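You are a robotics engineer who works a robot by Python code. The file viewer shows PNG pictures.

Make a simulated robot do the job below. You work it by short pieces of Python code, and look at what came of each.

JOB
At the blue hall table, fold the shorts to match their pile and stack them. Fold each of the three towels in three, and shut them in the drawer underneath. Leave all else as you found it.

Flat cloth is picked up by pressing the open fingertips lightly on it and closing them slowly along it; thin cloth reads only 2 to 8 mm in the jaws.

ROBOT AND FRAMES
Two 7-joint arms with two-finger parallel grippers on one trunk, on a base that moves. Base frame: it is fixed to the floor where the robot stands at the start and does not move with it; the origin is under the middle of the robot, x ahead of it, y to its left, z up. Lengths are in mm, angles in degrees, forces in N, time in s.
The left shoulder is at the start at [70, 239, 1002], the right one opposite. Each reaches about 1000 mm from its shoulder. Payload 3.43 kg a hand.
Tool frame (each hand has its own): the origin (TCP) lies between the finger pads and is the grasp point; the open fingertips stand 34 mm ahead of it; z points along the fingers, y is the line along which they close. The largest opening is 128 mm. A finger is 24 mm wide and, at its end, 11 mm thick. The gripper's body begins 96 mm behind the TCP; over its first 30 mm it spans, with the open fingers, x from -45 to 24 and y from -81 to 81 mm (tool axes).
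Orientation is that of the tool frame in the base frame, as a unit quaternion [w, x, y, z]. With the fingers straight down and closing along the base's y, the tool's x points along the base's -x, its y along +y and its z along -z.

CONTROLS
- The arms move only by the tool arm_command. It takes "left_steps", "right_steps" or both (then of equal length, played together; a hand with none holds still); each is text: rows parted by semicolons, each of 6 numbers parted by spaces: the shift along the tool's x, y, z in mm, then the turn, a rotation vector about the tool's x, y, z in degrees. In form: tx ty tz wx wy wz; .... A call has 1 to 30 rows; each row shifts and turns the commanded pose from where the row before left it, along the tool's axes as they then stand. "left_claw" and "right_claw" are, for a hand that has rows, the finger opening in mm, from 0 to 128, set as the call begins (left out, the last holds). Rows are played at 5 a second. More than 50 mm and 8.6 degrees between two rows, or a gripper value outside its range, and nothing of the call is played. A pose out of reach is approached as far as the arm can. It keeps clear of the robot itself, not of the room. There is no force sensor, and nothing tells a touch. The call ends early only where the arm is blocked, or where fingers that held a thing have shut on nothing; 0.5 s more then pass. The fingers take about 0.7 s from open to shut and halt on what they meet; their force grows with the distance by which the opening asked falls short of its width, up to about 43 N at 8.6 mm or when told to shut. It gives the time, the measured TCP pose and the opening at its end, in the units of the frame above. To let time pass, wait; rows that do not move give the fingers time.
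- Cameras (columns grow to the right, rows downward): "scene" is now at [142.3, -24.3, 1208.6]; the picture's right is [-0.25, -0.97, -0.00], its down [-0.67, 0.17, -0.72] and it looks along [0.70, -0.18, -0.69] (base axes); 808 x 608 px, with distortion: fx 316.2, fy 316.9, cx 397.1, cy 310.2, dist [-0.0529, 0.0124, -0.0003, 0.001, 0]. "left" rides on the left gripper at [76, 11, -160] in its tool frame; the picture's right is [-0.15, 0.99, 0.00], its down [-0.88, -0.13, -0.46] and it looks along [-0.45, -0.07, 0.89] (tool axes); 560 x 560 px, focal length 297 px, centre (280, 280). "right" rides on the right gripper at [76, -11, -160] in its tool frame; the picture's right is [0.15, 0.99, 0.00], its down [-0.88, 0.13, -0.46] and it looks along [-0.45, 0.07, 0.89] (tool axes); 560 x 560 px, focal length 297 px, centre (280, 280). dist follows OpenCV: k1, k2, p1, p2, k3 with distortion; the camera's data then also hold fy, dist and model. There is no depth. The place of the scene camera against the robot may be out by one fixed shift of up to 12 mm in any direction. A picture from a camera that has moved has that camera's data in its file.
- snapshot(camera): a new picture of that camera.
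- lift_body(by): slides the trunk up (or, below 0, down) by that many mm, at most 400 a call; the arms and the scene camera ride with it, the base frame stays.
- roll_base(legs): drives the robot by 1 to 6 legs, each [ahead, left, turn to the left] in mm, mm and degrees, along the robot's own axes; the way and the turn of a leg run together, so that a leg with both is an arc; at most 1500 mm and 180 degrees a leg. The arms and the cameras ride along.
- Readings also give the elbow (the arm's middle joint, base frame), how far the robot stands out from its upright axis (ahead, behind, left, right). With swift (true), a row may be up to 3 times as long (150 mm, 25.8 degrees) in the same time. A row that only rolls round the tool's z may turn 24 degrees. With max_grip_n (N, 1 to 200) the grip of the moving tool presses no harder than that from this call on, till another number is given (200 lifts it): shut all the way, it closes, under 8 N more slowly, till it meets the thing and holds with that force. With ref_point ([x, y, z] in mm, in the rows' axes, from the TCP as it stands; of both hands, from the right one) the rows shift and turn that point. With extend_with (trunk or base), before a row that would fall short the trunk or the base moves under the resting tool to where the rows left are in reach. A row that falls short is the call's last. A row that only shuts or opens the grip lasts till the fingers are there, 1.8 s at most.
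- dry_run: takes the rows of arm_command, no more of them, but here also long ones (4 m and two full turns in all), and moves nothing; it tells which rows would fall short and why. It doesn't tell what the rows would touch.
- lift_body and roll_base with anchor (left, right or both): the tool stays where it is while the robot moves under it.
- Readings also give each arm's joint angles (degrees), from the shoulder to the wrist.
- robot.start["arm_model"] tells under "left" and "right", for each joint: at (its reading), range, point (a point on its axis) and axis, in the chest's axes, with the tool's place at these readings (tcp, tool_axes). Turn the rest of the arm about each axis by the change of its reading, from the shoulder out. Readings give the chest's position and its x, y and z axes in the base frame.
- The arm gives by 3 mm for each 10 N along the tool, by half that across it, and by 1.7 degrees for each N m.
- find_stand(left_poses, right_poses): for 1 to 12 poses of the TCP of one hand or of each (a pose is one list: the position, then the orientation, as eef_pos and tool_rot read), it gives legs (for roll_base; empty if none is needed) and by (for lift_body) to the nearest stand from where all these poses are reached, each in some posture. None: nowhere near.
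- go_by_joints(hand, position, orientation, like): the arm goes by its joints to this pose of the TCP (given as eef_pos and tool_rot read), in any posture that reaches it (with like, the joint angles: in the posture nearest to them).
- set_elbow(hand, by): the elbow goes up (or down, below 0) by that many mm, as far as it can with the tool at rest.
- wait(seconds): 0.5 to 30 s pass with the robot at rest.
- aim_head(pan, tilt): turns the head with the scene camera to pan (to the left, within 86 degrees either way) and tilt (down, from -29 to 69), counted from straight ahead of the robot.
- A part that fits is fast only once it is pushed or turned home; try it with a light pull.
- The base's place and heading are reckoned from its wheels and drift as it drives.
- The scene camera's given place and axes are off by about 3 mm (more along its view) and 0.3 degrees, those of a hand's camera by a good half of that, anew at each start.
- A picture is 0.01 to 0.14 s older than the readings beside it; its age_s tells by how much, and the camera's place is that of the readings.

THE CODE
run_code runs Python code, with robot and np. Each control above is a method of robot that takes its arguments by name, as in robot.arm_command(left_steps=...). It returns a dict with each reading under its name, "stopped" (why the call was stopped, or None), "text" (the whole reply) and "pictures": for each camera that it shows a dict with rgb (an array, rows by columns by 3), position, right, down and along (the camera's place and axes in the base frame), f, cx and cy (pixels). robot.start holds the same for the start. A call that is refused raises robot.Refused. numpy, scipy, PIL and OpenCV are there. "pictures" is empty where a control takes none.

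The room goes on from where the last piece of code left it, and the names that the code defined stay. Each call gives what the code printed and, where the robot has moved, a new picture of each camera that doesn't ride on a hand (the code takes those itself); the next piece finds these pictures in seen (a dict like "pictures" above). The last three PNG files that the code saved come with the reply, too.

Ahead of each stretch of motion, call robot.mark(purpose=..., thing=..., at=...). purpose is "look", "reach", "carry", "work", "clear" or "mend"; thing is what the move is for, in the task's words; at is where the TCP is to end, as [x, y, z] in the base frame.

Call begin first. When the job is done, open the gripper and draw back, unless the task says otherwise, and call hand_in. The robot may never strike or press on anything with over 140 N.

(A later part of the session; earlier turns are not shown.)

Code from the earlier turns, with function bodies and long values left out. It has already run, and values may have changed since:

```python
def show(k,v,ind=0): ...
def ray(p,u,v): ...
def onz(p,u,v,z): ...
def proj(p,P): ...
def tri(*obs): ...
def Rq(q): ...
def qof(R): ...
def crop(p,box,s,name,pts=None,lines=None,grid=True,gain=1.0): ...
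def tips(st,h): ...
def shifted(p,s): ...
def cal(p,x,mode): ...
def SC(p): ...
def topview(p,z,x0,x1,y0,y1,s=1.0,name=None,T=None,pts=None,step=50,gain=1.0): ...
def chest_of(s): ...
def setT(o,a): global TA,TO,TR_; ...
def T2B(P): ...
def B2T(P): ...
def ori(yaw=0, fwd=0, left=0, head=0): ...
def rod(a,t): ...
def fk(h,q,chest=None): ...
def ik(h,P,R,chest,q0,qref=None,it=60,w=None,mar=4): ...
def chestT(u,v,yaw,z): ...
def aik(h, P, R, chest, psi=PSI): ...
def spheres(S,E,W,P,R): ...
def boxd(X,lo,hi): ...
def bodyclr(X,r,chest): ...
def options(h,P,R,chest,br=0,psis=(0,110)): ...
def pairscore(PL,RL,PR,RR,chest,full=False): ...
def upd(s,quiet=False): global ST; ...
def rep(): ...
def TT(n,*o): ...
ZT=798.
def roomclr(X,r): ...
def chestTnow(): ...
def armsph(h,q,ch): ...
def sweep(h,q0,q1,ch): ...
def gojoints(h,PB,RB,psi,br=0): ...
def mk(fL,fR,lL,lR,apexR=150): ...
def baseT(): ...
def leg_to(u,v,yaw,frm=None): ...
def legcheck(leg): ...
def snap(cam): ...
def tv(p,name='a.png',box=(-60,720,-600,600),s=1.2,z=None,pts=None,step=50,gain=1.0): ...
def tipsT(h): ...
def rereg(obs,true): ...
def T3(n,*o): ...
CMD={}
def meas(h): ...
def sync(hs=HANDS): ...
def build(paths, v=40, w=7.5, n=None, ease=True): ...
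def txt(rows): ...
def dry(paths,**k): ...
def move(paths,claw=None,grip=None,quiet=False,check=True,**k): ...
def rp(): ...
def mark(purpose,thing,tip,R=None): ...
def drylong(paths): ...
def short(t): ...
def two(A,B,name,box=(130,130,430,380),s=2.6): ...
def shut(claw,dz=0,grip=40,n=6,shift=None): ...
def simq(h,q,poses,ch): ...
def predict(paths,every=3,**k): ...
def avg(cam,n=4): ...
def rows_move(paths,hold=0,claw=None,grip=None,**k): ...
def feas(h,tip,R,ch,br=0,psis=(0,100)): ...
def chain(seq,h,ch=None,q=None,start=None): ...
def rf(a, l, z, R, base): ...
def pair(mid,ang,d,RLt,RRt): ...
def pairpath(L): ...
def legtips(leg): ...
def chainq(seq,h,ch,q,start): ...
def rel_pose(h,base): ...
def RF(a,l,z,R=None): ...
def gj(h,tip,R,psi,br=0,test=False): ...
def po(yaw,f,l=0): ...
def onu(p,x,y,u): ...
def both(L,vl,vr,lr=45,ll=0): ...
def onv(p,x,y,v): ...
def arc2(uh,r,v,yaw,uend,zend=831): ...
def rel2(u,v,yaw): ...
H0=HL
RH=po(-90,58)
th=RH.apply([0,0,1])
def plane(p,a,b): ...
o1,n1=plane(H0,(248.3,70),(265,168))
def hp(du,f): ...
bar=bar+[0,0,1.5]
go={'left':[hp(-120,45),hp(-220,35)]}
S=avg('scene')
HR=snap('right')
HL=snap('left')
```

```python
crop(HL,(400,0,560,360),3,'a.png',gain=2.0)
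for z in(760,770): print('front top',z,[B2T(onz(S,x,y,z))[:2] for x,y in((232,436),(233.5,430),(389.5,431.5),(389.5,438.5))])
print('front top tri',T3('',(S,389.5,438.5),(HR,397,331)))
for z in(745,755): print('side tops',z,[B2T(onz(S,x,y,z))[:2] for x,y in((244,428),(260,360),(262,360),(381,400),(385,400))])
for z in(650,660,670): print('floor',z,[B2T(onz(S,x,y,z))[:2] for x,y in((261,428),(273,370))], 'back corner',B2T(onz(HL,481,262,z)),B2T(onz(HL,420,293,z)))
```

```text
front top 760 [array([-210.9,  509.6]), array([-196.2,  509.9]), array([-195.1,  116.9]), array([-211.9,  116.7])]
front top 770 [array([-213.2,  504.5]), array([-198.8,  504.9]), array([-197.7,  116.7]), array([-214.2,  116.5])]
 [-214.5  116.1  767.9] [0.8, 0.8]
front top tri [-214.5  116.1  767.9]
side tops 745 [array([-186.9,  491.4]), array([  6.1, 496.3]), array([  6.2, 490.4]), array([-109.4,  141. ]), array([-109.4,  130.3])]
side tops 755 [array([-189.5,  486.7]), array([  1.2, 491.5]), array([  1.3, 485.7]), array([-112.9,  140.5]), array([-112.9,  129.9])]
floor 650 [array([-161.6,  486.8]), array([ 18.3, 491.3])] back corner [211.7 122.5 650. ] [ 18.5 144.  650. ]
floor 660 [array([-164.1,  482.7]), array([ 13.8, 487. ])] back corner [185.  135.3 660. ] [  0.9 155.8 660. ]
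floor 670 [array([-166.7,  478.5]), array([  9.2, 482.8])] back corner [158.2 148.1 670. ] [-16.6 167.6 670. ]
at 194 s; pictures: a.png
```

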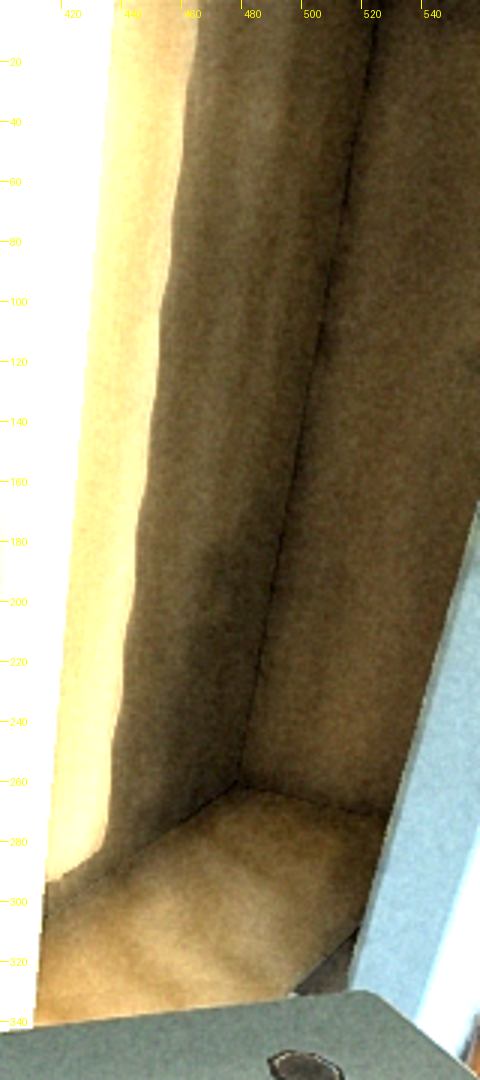

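```python
go={'left':[hp(-288,30)]}
predict(go,v=14,every=3)
ok=move(go,v=14)
```

```text
left 6 rows
    2 [-283.  314.  693.] q [-38.  22. -28. 115. -27. -48. -41.] e 0 elb [-679.  496. 1055.] clr 245 9
    5 [-318.  314.  692.] q [-41.  23. -28. 117. -27. -48. -41.] e 0 elb [-697.  499. 1069.] clr 266 9
every row is in reach
t 195.4 None chest [-520.6  106.5 1388.9]
   left tip [-313.8  313.4  695.4] err [ 3.7 -0.6  3. ] 0.9 gap 11.7 elb [-699.  497. 1071.] clr 267 q [-42.  23. -28. 117. -28. -47. -40.]
   right tip [-111.8   20.2  879.7] err [-0.2  0.3  0.1] 0.2 gap 23.6 elb [-272. -303. 1038.] clr 64 q [  26.   28.  -72.  132.   10. -106.  -13.]
at 195 s; pictures: scene
```

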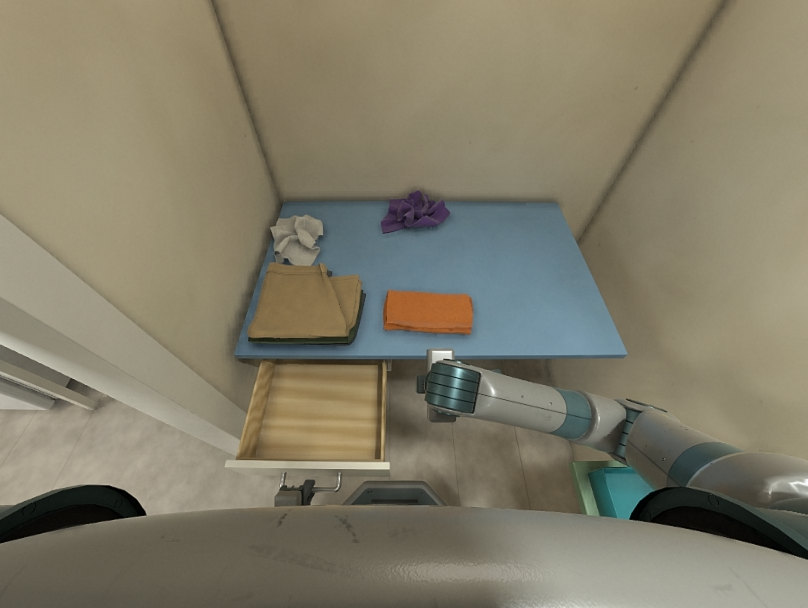

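```python
R30=po(-90,30);t30=R30.apply([0,0,1]);p0=CMD['left'][0]+[3,0,2]
RPl,RPr=po(-90,10),po(90,10)
go={'left':[(p0-45*t30,R30),([-335,300,810],po(-90,28)),([-220,250,870],po(-90,22)),([20,140,880],po(-90,14)),([95,108,848],RPl)],
    'right':[CMD['right'],CMD['right'],([-90,5,882],po(90,22)),([20,-60,880],po(90,14)),([84,-88,848],RPr)]}
predict(go,v=42,every=3)
```

```text
left 17 rows
    2 [-336.  307.  787.] q [-47.  25. -29. 134. -26. -61. -46.] e 0 elb [-724.  513. 1098.] clr 283 2
    5 [-272.  270.  857.] q [-31.  19. -35. 141. -20. -86. -54.] e 24 elb [-643.  465. 1022.] clr 257 -44
    8 [-163.  224.  874.] q [ -10.    9.  -33.  137.  -10. -108.  -60.] e 0 elb [-498.  396.  964.] clr 243 8
    11 [-57. 175. 879.] q [   4.   -3.  -28.  121.   -9. -111.  -67.] e 0 elb [-392.  309.  966.] clr 260 -13
    14 [ 46. 129. 874.] q [  19.   -9.  -24.   99.   -6. -108.  -67.] e 0 elb [-291.  263. 1001.] clr 230 -3
    16 [ 95. 108. 848.] q [  25.  -12.  -22.   83.   -5. -101.  -66.] e 0 elb [-248.  247. 1026.] clr 207 21
right 17 rows
    2 [-112.   20.  880.] q [  26.   28.  -72.  132.   11. -105.  -13.] e 0 elb [-273. -304. 1040.] clr 65 100
    5 [-101.   13.  881.] q [  27.   29.  -70.  131.   14. -105.  -14.] e 0 elb [-267. -310. 1046.] clr 71 114
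    8 [-72.  -7. 882.] q [  29.   31.  -66.  128.   21. -102.  -17.] e 0 elb [-255. -324. 1061.] clr 87 150
    11 [-25. -36. 881.] q [ 33.  33. -62. 121.  30. -97. -23.] e 0 elb [-236. -341. 1084.] clr 112 206
    14 [ 39. -69. 874.] q [ 38.  34. -59. 108.  39. -92. -32.] e 0 elb [-212. -346. 1106.] clr 139 216
    16 [ 84. -88. 848.] q [ 40.  32. -58.  96.  42. -87. -39.] e 0 elb [-195. -334. 1113.] clr 151 213
left hand would fall short: row 6 (row 6: joint 4 at its end (1 is at the shoulder); short by 35.0 mm and 1.0 degrees; another posture of the arm reaches the last pose
at 195 s; pictures: scene
```

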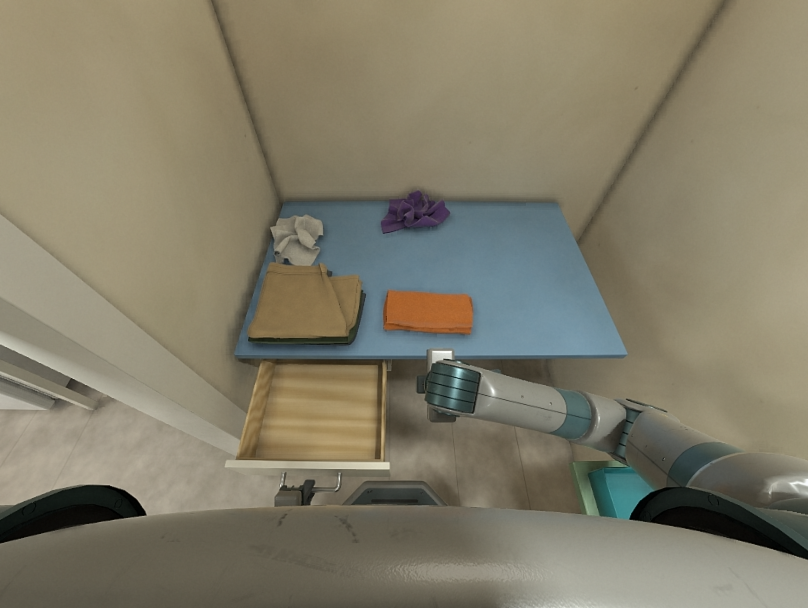

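```python
mark('clear','the drawer handle',[-325,310,795],R30)
ok=rows_move({'left':[(p0-42*t30,R30),([-328,311,792],po(-90,28))]},hold=1,claw={'left':28},v=34)
mark('reach','the folded orange towel',[104,108,802],RPl)
go={'left':[([-230,290,815],po(-90,26)),([-80,200,852],po(-90,22)),([40,130,866],po(-90,15)),([97,108,845],RPl)],
    'right':[([-100,12,882],po(90,23)),([-30,-32,880],po(90,19)),([40,-72,868],po(90,13)),([86,-88,845],RPr)]}
predict(go,v=42,every=3)
ok=move(go,claw={'left':62,'right':62},v=42)
HL=snap('left');HR=snap('right');two(HL,HR,'a.png',(100,120,480,380),2)
tv(HL,'b.png',(20,260,40,200),4,z=ZT+6,step=20);tv(HR,'c.png',(20,260,-180,-20),4,z=ZT+6,step=20)
```

```text
t 197.3 None chest [-521.   106.9 1388.8]
   left tip [-328.7  312.1  791.4] err [-0.7  1.1 -0.6] 0.3 gap 27.9 elb [-715.  520. 1097.] clr 272 q [-46.  26. -29. 135. -24. -63. -46.]
   right tip [-112.1   20.5  880. ] err [-0.6  0.5  0.4] 0.2 gap 23.6 elb [-272. -303. 1038.] clr 64 q [  26.   28.  -72.  132.   10. -106.  -13.]
left 13 rows
    2 [-231.  290.  815.] q [-29.  21. -29. 137. -13. -81. -54.] e 0 elb [-622.  487. 1019.] clr 215 -4
    5 [-129.  233.  842.] q [-10.  11. -31. 131.  -9. -97. -59.] e 0 elb [-497.  409.  966.] clr 231 20
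    8 [-27. 167. 860.] q [   7.   -0.  -31.  115.   -6. -105.  -61.] e 0 elb [-371.  330.  968.] clr 230 8
    11 [ 79. 114. 854.] q [  24.   -8.  -27.   88.   -2. -103.  -62.] e 0 elb [-257.  270. 1015.] clr 211 21
    12 [ 97. 108. 845.] q [  27.   -9.  -26.   82.   -1. -101.  -63.] e 0 elb [-239.  263. 1027.] clr 204 31
right 13 rows
    2 [-100.   12.  882.] q [  27.   29.  -70.  131.   13. -104.  -14.] e 0 elb [-267. -310. 1046.] clr 71 114
    5 [-57. -15. 881.] q [  30.   32.  -66.  126.   22. -100.  -18.] e 0 elb [-252. -331. 1068.] clr 94 164
    8 [ -1. -50. 877.] q [ 34.  34. -61. 117.  32. -94. -25.] e 0 elb [-231. -348. 1093.] clr 122 212
    11 [ 70. -83. 854.] q [ 40.  33. -59. 100.  41. -88. -37.] e 0 elb [-201. -340. 1112.] clr 148 215
    12 [ 86. -88. 845.] q [ 41.  32. -59.  95.  42. -87. -39.] e 0 elb [-194. -333. 1114.] clr 152 213
every row is in reach
t 201.2 None chest [-517.2  105.1 1388.4]
   left tip [ 96.2 107.5 845.8] err [-0.8 -0.5  0.8] 0.2 gap 61.9 elb [-241.  261. 1024.] clr 204 q [  26.  -10.  -26.   84.   -2. -102.  -63.]
   right tip [ 85.8 -87.6 845.8] err [-0.2  0.4  0.8] 0.3 gap 61.7 elb [-195. -335. 1111.] clr 150 q [ 40.  32. -58.  97.  42. -88. -39.]
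at 201 s; pictures: scene, a.png, b.png, c.png
```

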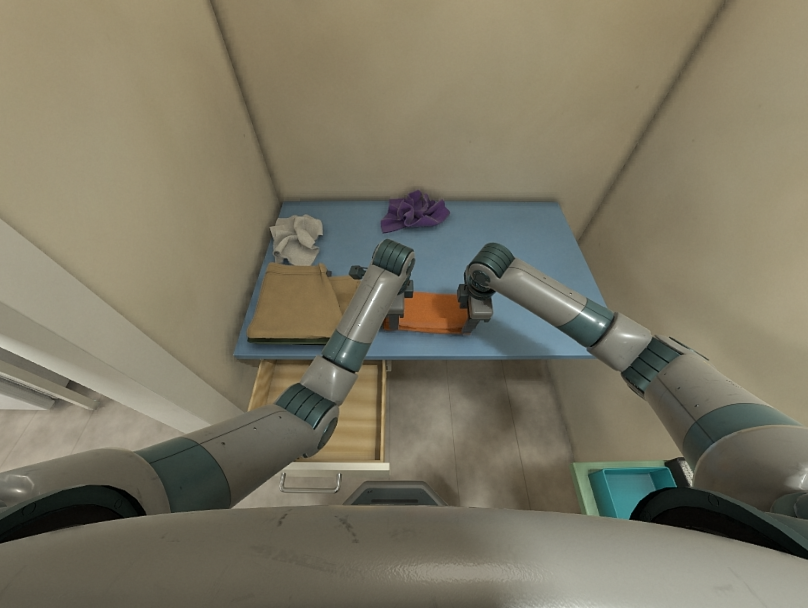

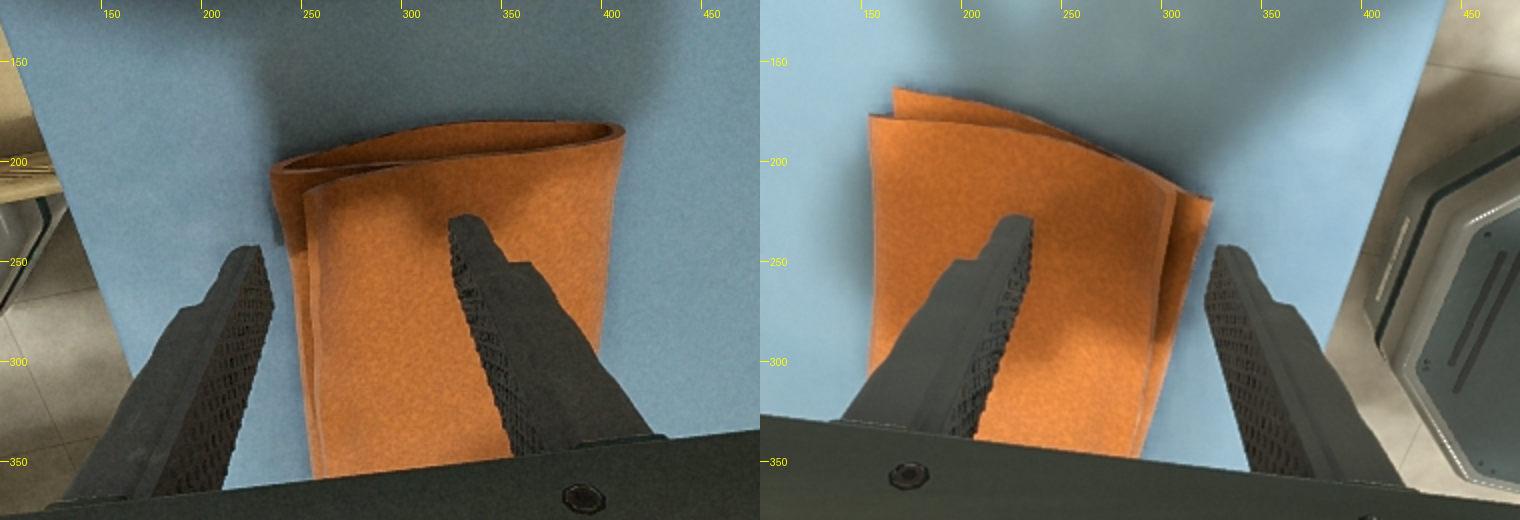

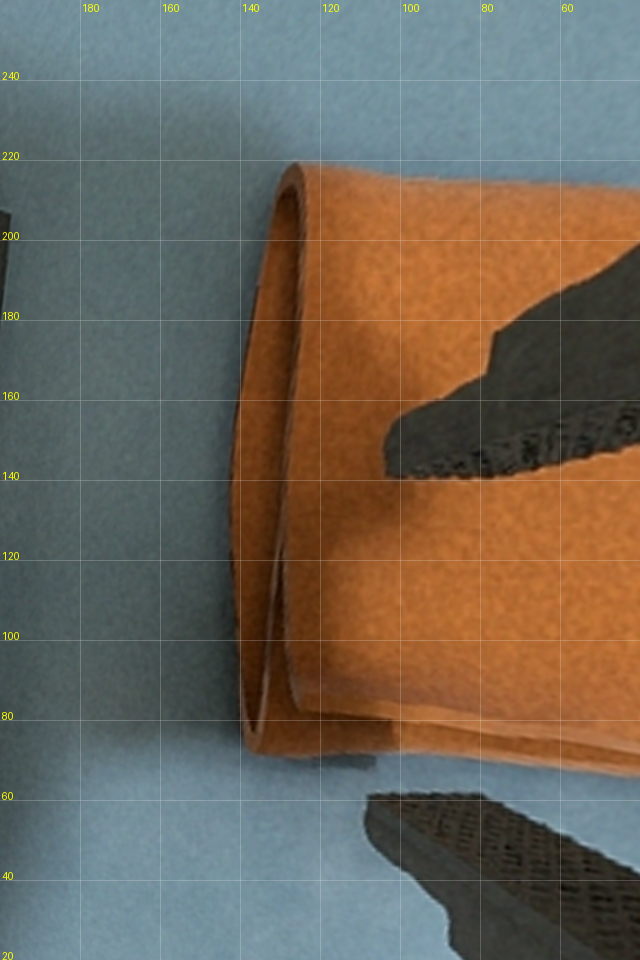

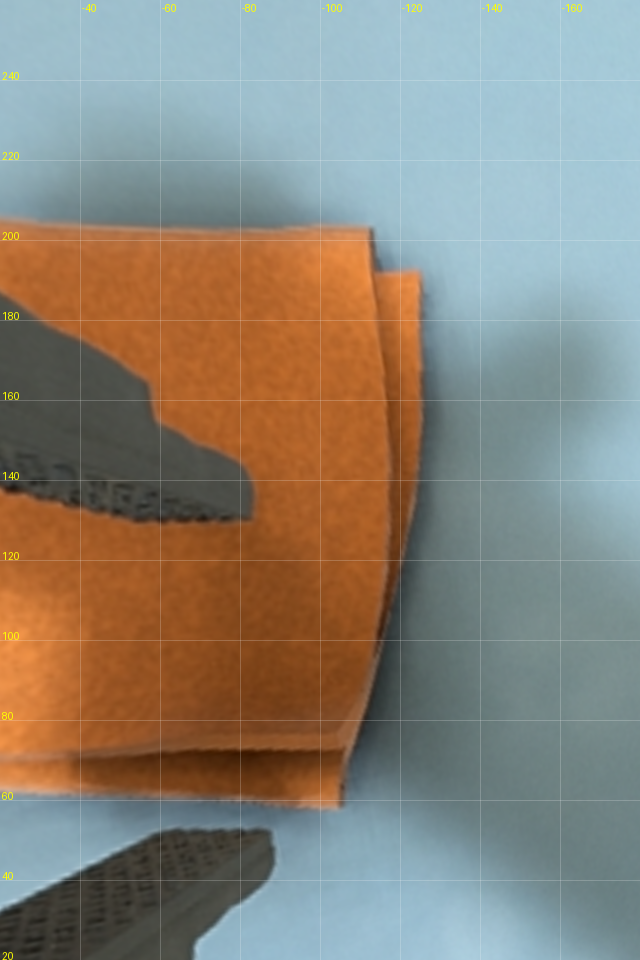

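```python
mark('work','the folded orange towel: pinch its near edge',[97.5,105,801],RPl)
ok=move({'left':[([97.5,105,801],RPl)],'right':[([84.5,-80,801],RPr)]},v=15)
shut({'left':0,'right':0},dz=1,grip=30,n=7)
HL=snap('left');HR=snap('right');two(HL,HR,'a.png',(150,150,430,340),2.8)
S=snap('scene');crop(S,(350,250,510,360),6,'b.png',gain=1.2)
```

```text
t 202.4 None chest [-520.2  105.4 1389.1]
   left tip [ 97.1 104.7 807.2] err [-0.4 -0.3  6.2] 0.2 gap 61.5 elb [-245.  262. 1022.] clr 185 q [ 25.  -9. -26.  78.  -2. -96. -62.]
   right tip [ 84.9 -80.4 807.7] err [ 0.4 -0.4  6.7] 0.4 gap 61.2 elb [-199. -322. 1098.] clr 135 q [ 38.  30. -60.  92.  39. -83. -40.]
t 204.3 None chest [-518.4  105.6 1388.6]
   left tip [ 98.8 104.3 806.6] err [ 1.3 -0.7  4.6] 0.6 gap 12.2 elb [-248.  263. 1020.] clr 185 q [ 25.  -9. -27.  78.  -2. -95. -62.]
   right tip [ 86.3 -78.3 807.2] err [1.8 1.7 5.2] 0.8 gap 12.1 elb [-200. -322. 1096.] clr 134 q [ 38.  30. -60.  92.  39. -83. -39.]
at 205 s; pictures: scene, a.png, b.png
```

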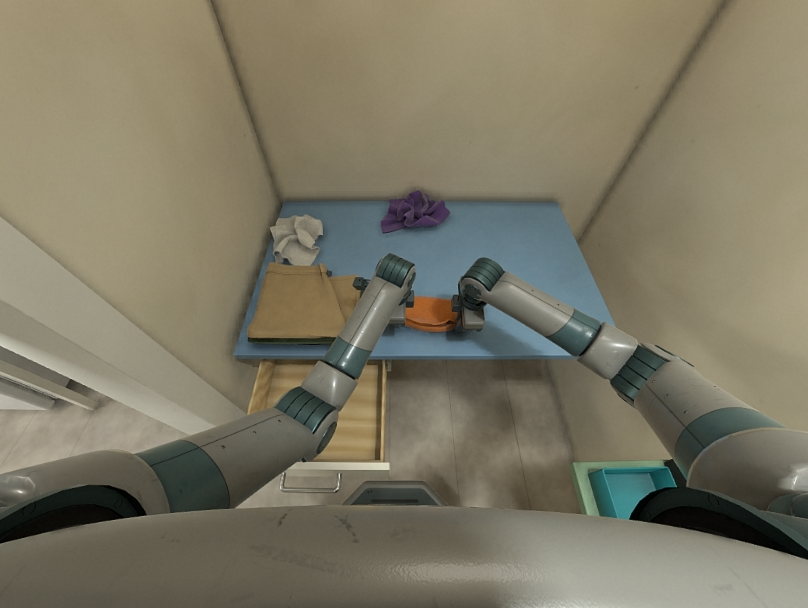

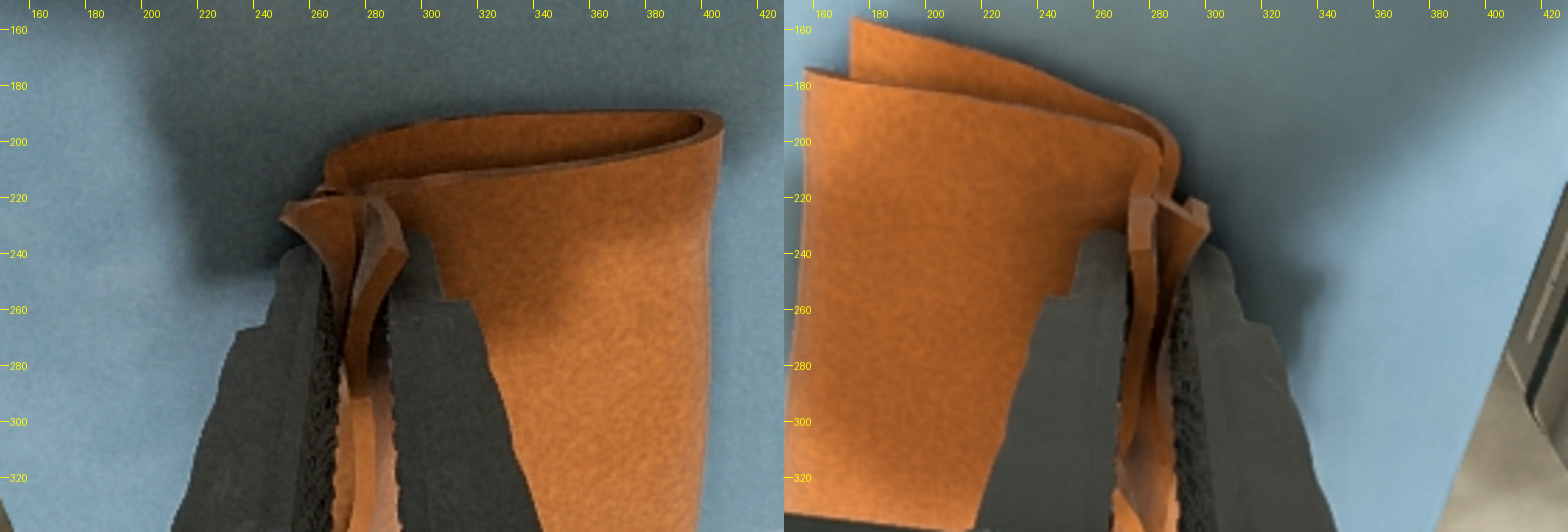

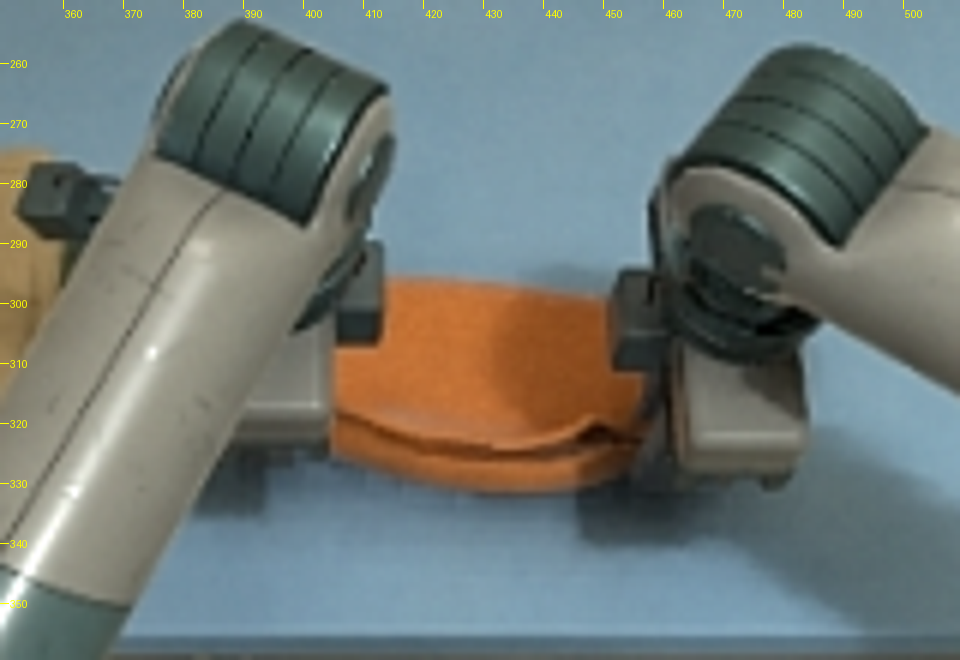

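```python
def pp(L,d,ang=0): return pairpath([([u,v,z],ang,d,po(-90,f),po(90,f)) for u,v,z,f in L])
car=pp([(85,15,870,16),(30,45,925,24),(-55,150,925,26),(-72,280,895,24),(-72,312,830,22),(-68,312,775,22)],185.5)
predict(car,v=36,every=3)
mark('carry','the folded orange towel into the drawer',[-135,405,684],po(-90,20))
ok=move(car,v=34)
HL=snap('left');HR=snap('right');two(HL,HR,'a.png',(100,60,480,380),2)
S=snap('scene');crop(S,(200,300,440,490),5,'b.png',gain=1.2)
```

```text
left 17 rows
    2 [ 78. 110. 884.] q [  22.   -8.  -29.   96.   -5. -104.  -62.] e 0 elb [-269.  272. 1007.] clr 227 14
    5 [  4. 160. 925.] q [  12.   -1.  -32.  120.   -8. -110.  -62.] e 0 elb [-335.  318.  976.] clr 219 10
    8 [-56. 247. 925.] q [   3.    8.  -26.  134.   -4. -110.  -64.] e 0 elb [-402.  392.  965.] clr 208 60
    11 [-71. 353. 905.] q [  -4.   18.  -13.  136.   10. -103.  -68.] e 0 elb [-447.  475.  979.] clr 109 125
    14 [-72. 405. 827.] q [ -9.  22.  -8. 124.  14. -89. -71.] e 0 elb [-485.  504.  991.] clr 57 154
    16 [-68. 405. 775.] q [-10.  21.  -9. 117.  12. -81. -73.] e 0 elb [-493.  495.  988.] clr 57 147
right 17 rows
    2 [ 81. -75. 884.] q [ 39.  34. -58. 106.  36. -89. -33.] e 0 elb [-202. -346. 1112.] clr 148 218
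    5 [  4. -26. 925.] q [  36.   32.  -62.  125.   25. -100.  -21.] e 0 elb [-219. -335. 1090.] clr 122 203
    8 [-56.  61. 925.] q [  33.   21.  -70.  128.   15. -110.  -14.] e 0 elb [-215. -254. 1051.] clr 90 140
    11 [-71. 167. 905.] q [  38.    8.  -80.  116.   16. -110.   -5.] e 0 elb [-180. -158. 1057.] clr 149 111
    14 [-72. 219. 827.] q [ 35.   2. -83. 100.  14. -99.  -5.] e 0 elb [-199. -116. 1042.] clr 160 80
    16 [-68. 219. 775.] q [ 33.   2. -85.  93.  12. -92.  -5.] e 0 elb [-212. -117. 1033.] clr 151 73
every row is in reach
t 209.7 None chest [-519.2  108.3 1388.1]
   left tip [-67.6 404.6 775.9] err [ 0.4 -0.2  0.9] 0.3 gap 11.2 elb [-496.  491.  987.] clr 56 q [-11.  20.  -9. 117.  12. -81. -73.]
   right tip [-68.5 220.2 775.1] err [-0.5  0.9  0.1] 0.3 gap 10.5 elb [-240. -113. 1015.] clr 140 q [ 29.   2. -79.  93.   7. -93. -11.]
at 210 s; pictures: scene, a.png, b.png
```

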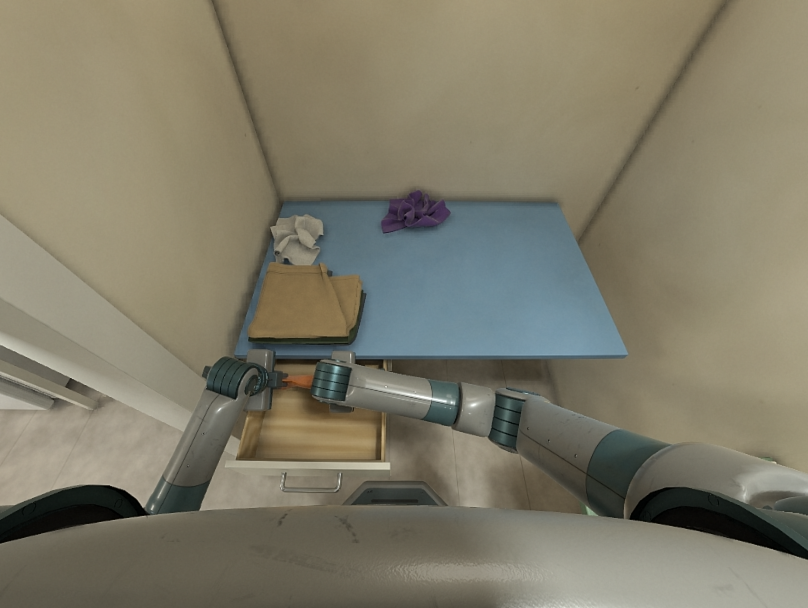

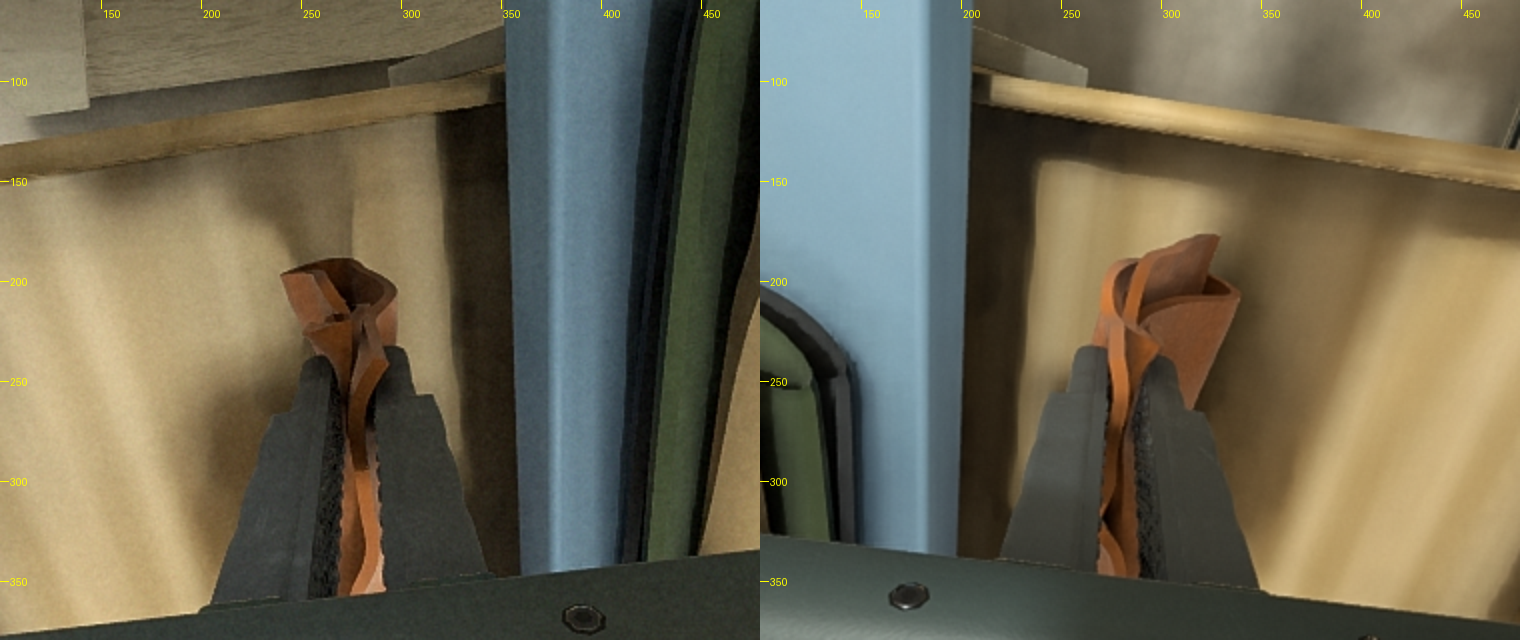

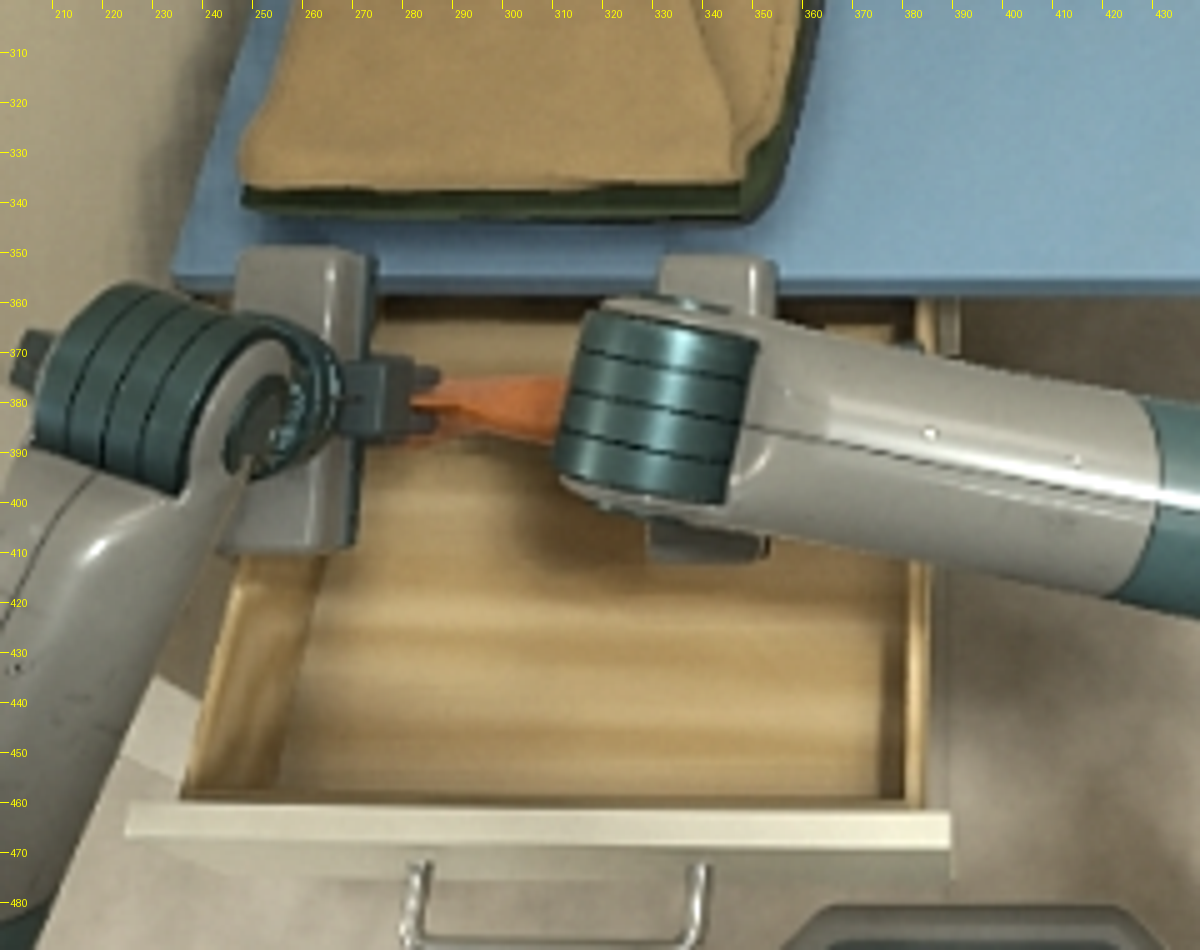

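```python
lay=pp([(-42,312,770,26),(-50,312,748,27),(-92,312,714,27),(-136,312,686,23)],185.5)
predict(lay,v=22,every=3)
ok=move(lay,v=22)
HL=snap('left');HR=snap('right');two(HL,HR,'a.png',(100,60,480,380),2)
S=snap('scene');crop(S,(200,300,440,490),5,'b.png',gain=1.2)
```

```text
left 9 rows
    2 [-49. 405. 749.] q [-11.  19.  -9. 111.   9. -70. -74.] e 0 elb [-501.  484.  983.] clr 57 137
    5 [-95. 405. 712.] q [-18.  19.  -9. 110.   7. -63. -74.] e 0 elb [-544.  481.  989.] clr 57 135
    8 [-136.  405.  686.] q [-21.  19.  -9. 109.   7. -63. -74.] e 0 elb [-566.  481.  995.] clr 64 135
right 9 rows
    2 [-49. 219. 749.] q [ 28.   2. -81.  88.   2. -86.  -9.] e 0 elb [-244. -110. 1014.] clr 139 53
    5 [-95. 219. 712.] q [ 24.   2. -84.  86.  -2. -84.  -6.] e 0 elb [-274. -111.  999.] clr 129 39
    8 [-136.  219.  686.] q [ 21.   2. -85.  85.  -2. -83.  -5.] e 0 elb [-295. -110.  990.] clr 126 30
every row is in reach
t 213.2 None chest [-520.1  108.3 1388.7]
   left tip [-136.   405.1  686.1] err [-0.   0.4  0.1] 0.2 gap 11.1 elb [-567.  482.  998.] clr 62 q [-21.  19. -10. 109.   8. -62. -73.]
   right tip [-136.   219.7  686.6] err [-0.   0.4  0.6] 0.3 gap 10.4 elb [-293. -111.  990.] clr 128 q [ 21.   1. -85.  85.  -2. -84.  -4.]
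at 213 s; pictures: scene, a.png, b.png
```

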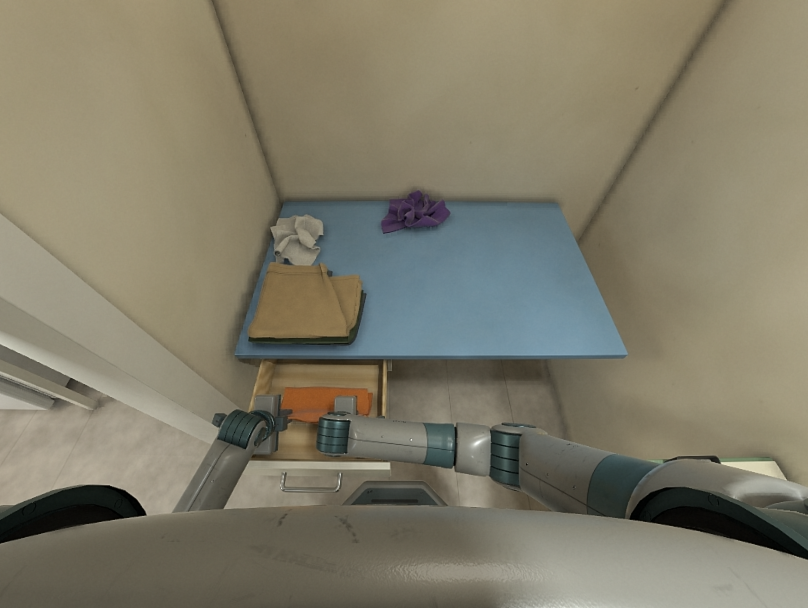

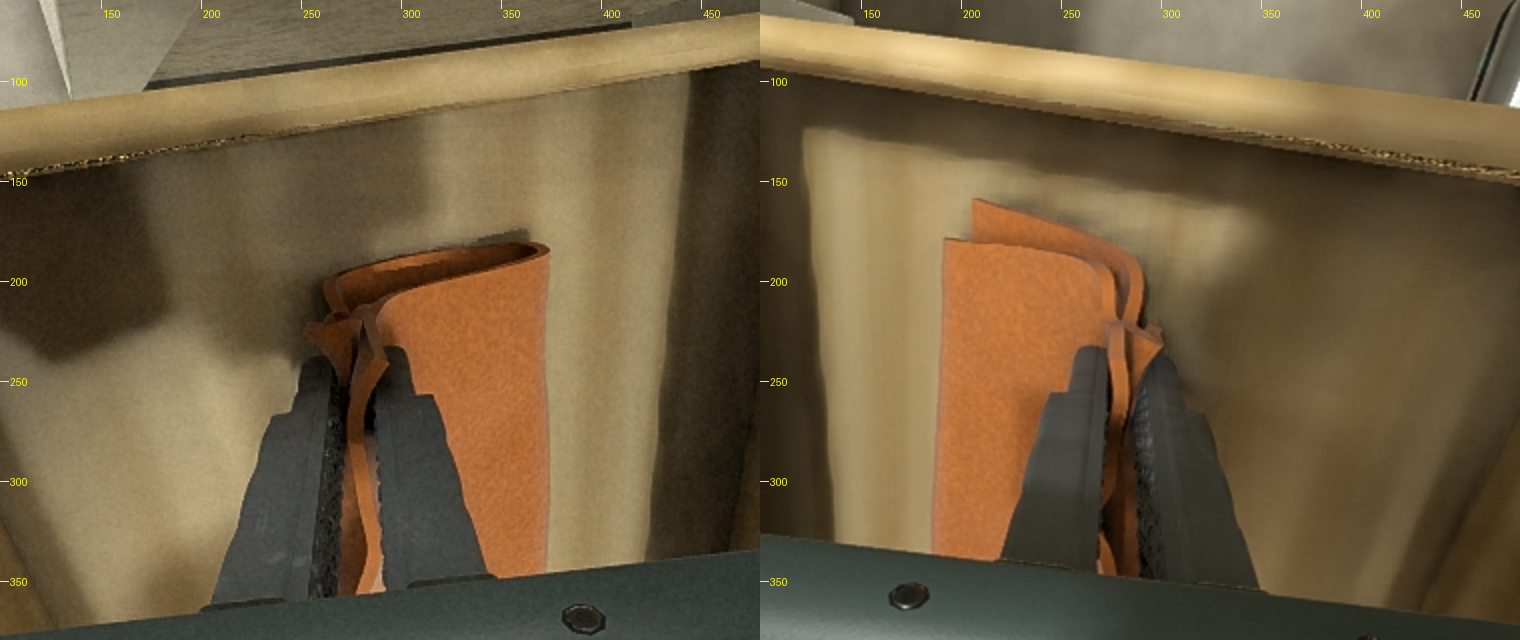

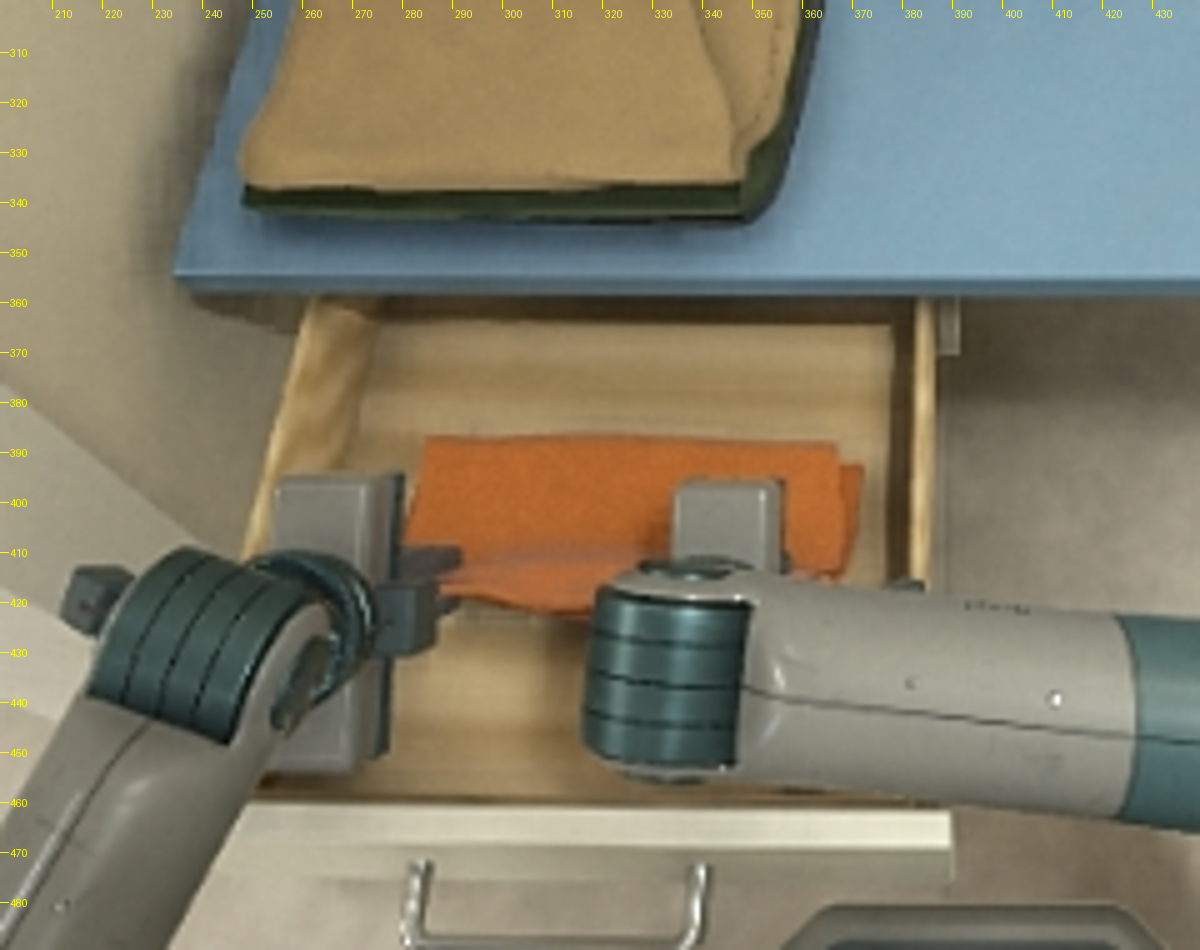

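```python
rel=pp([(-138,312,687,22),(-162,312,688,14),(-190,312,692,6),(-192,312,740,8),(-150,300,870,18)],185.5)
mark('clear','the orange towel in the drawer',rel['left'][-1][0],po(-90,18))
ok=rows_move(rel,hold=2,claw={'left':32,'right':32},v=28,w=6)
HL=snap('left');HR=snap('right');two(HL,HR,'a.png',(100,60,480,380),2)
```

```text
t 216.6 None chest [-519.7  108.4 1388.7]
   left tip [-150.7  392.9  870.8] err [-0.7  0.1  0.8] 0.3 gap 32.1 elb [-526.  508.  998.] clr 73 q [ -15.   23.   -7.  139.   15. -101.  -68.]
   right tip [-150.4  208.   870.7] err [-0.4  0.7  0.7] 0.3 gap 32.5 elb [-247. -112. 1012.] clr 139 q [  28.    2.  -78.  114.   11. -114.   -7.]
at 217 s; pictures: scene, a.png
```

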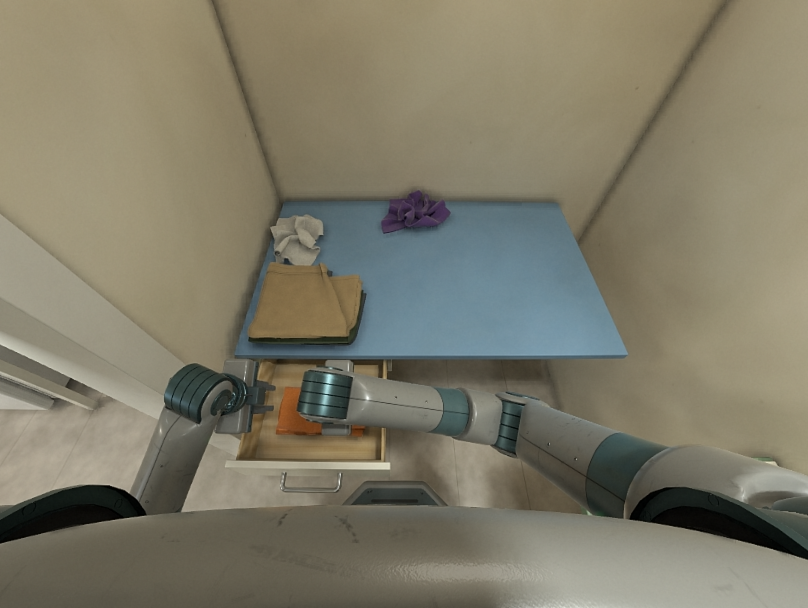

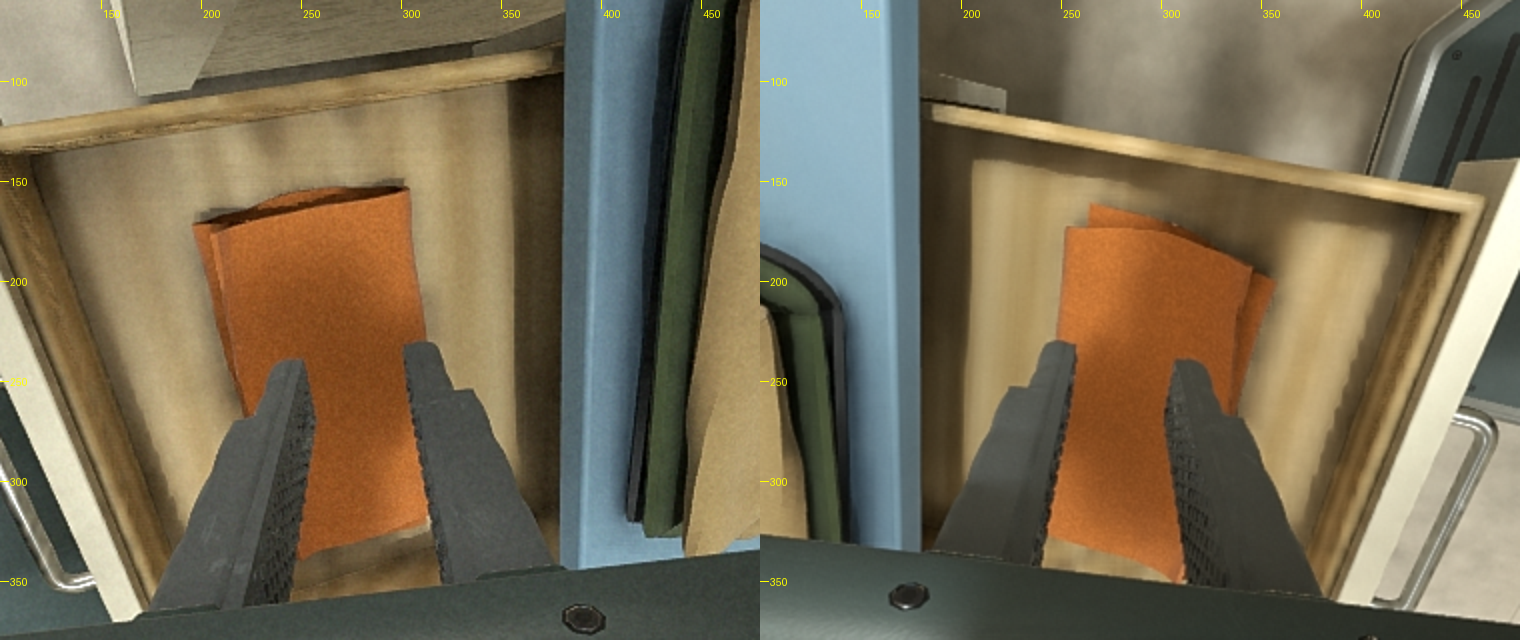

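```python
go={'left':[([-70,370,930],po(-40,26)),([20,350,960],po(40,26)),([60,350,960],po(90,22))],
    'right':[([-90,130,930],po(90,30)),([-20,20,980],po(90,45)),([20,-40,1000],po(90,55))]}
predict(go,v=42,w=8,every=4)
```

```text
left 24 rows
    3 [-104.  379.  908.] q [  -8.   11.   -1.  139.   11. -107.  -53.] e 0 elb [-482.  433.  968.] clr 92 99
    7 [-59. 367. 935.] q [  -2.   -1.    4.  138.    1. -110.  -36.] e 0 elb [-435.  343.  959.] clr 126 20
    11 [-21. 357. 951.] q [   6.  -13.   11.  134.   -8. -111.  -18.] e 0 elb [-379.  261.  975.] clr 124 -62
    15 [ 12. 350. 960.] q [  12.  -19.   15.  130.  -15. -110.    6.] e 0 elb [-340.  219.  995.] clr 132 -52
    19 [ 40. 350. 960.] q [  16.  -20.   16.  124.  -18. -109.   37.] e 0 elb [-309.  214. 1007.] clr 148 -30
    23 [ 60. 350. 960.] q [  20.  -20.   18.  119.  -20. -110.   63.] e 0 elb [-283.  212. 1018.] clr 160 -10
right 24 rows
    3 [-116.  164.  906.] q [  43.    8.  -90.  121.   20. -112.    7.] e 0 elb [-160. -158. 1077.] clr 171 95
    7 [-82. 118. 937.] q [  48.   14.  -92.  128.   17. -112.    9.] e 0 elb [-138. -204. 1107.] clr 185 99
    11 [-53.  74. 958.] q [  51.   21.  -94.  132.   13. -110.    8.] e 0 elb [-135. -251. 1128.] clr 193 104
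    15 [-27.  31. 976.] q [  53.   27.  -95.  135.    7. -107.    7.] e 0 elb [-139. -298. 1149.] clr 206 109
    19 [ -2.  -8. 990.] q [  54.   34.  -98.  137.    1. -102.    7.] e 0 elb [-152. -342. 1169.] clr 219 115
    23 [  20.  -40. 1000.] q [ 55.  39. -99. 136.  -6. -97.   7.] e 0 elb [-167. -375. 1183.] clr 227 121
every row is in reach
at 217 s; pictures: scene
```

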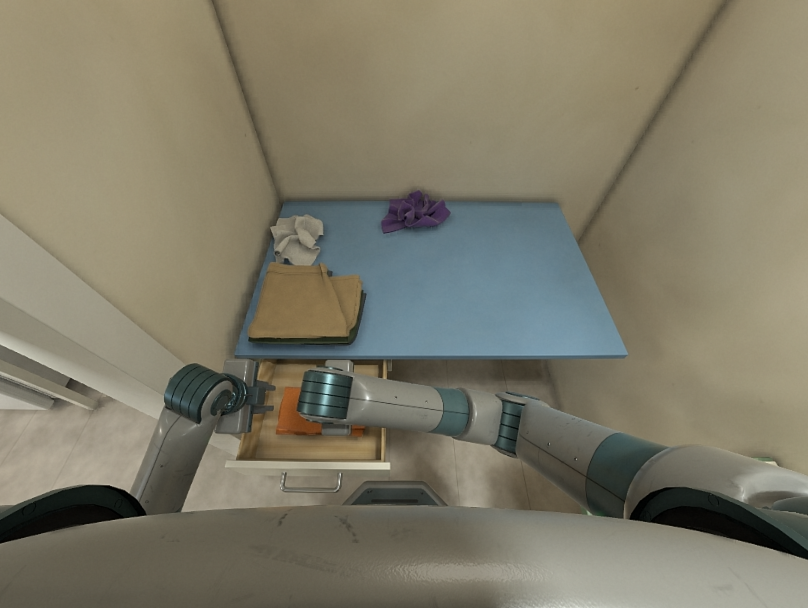

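```python
import inspect
rp()
p=avg('scene')
from PIL import Image
Image.fromarray(np.clip(p['rgb'],0,255).astype('uint8')).resize((1616,1216)).save('scene.png')
```

```text
t 216.6 None chest [-519.7  108.4 1388.7]
   left tip [-150.7  392.9  870.8] err [-0.7  0.1  0.8] 0.3 gap 32.1 elb [-526.  508.  998.] clr 73 q [ -15.   23.   -7.  139.   15. -101.  -68.]
   right tip [-150.4  208.   870.7] err [-0.4  0.7  0.7] 0.3 gap 32.5 elb [-247. -112. 1012.] clr 139 q [  28.    2.  -78.  114.   11. -114.   -7.]
at 217 s; pictures: scene.png
```

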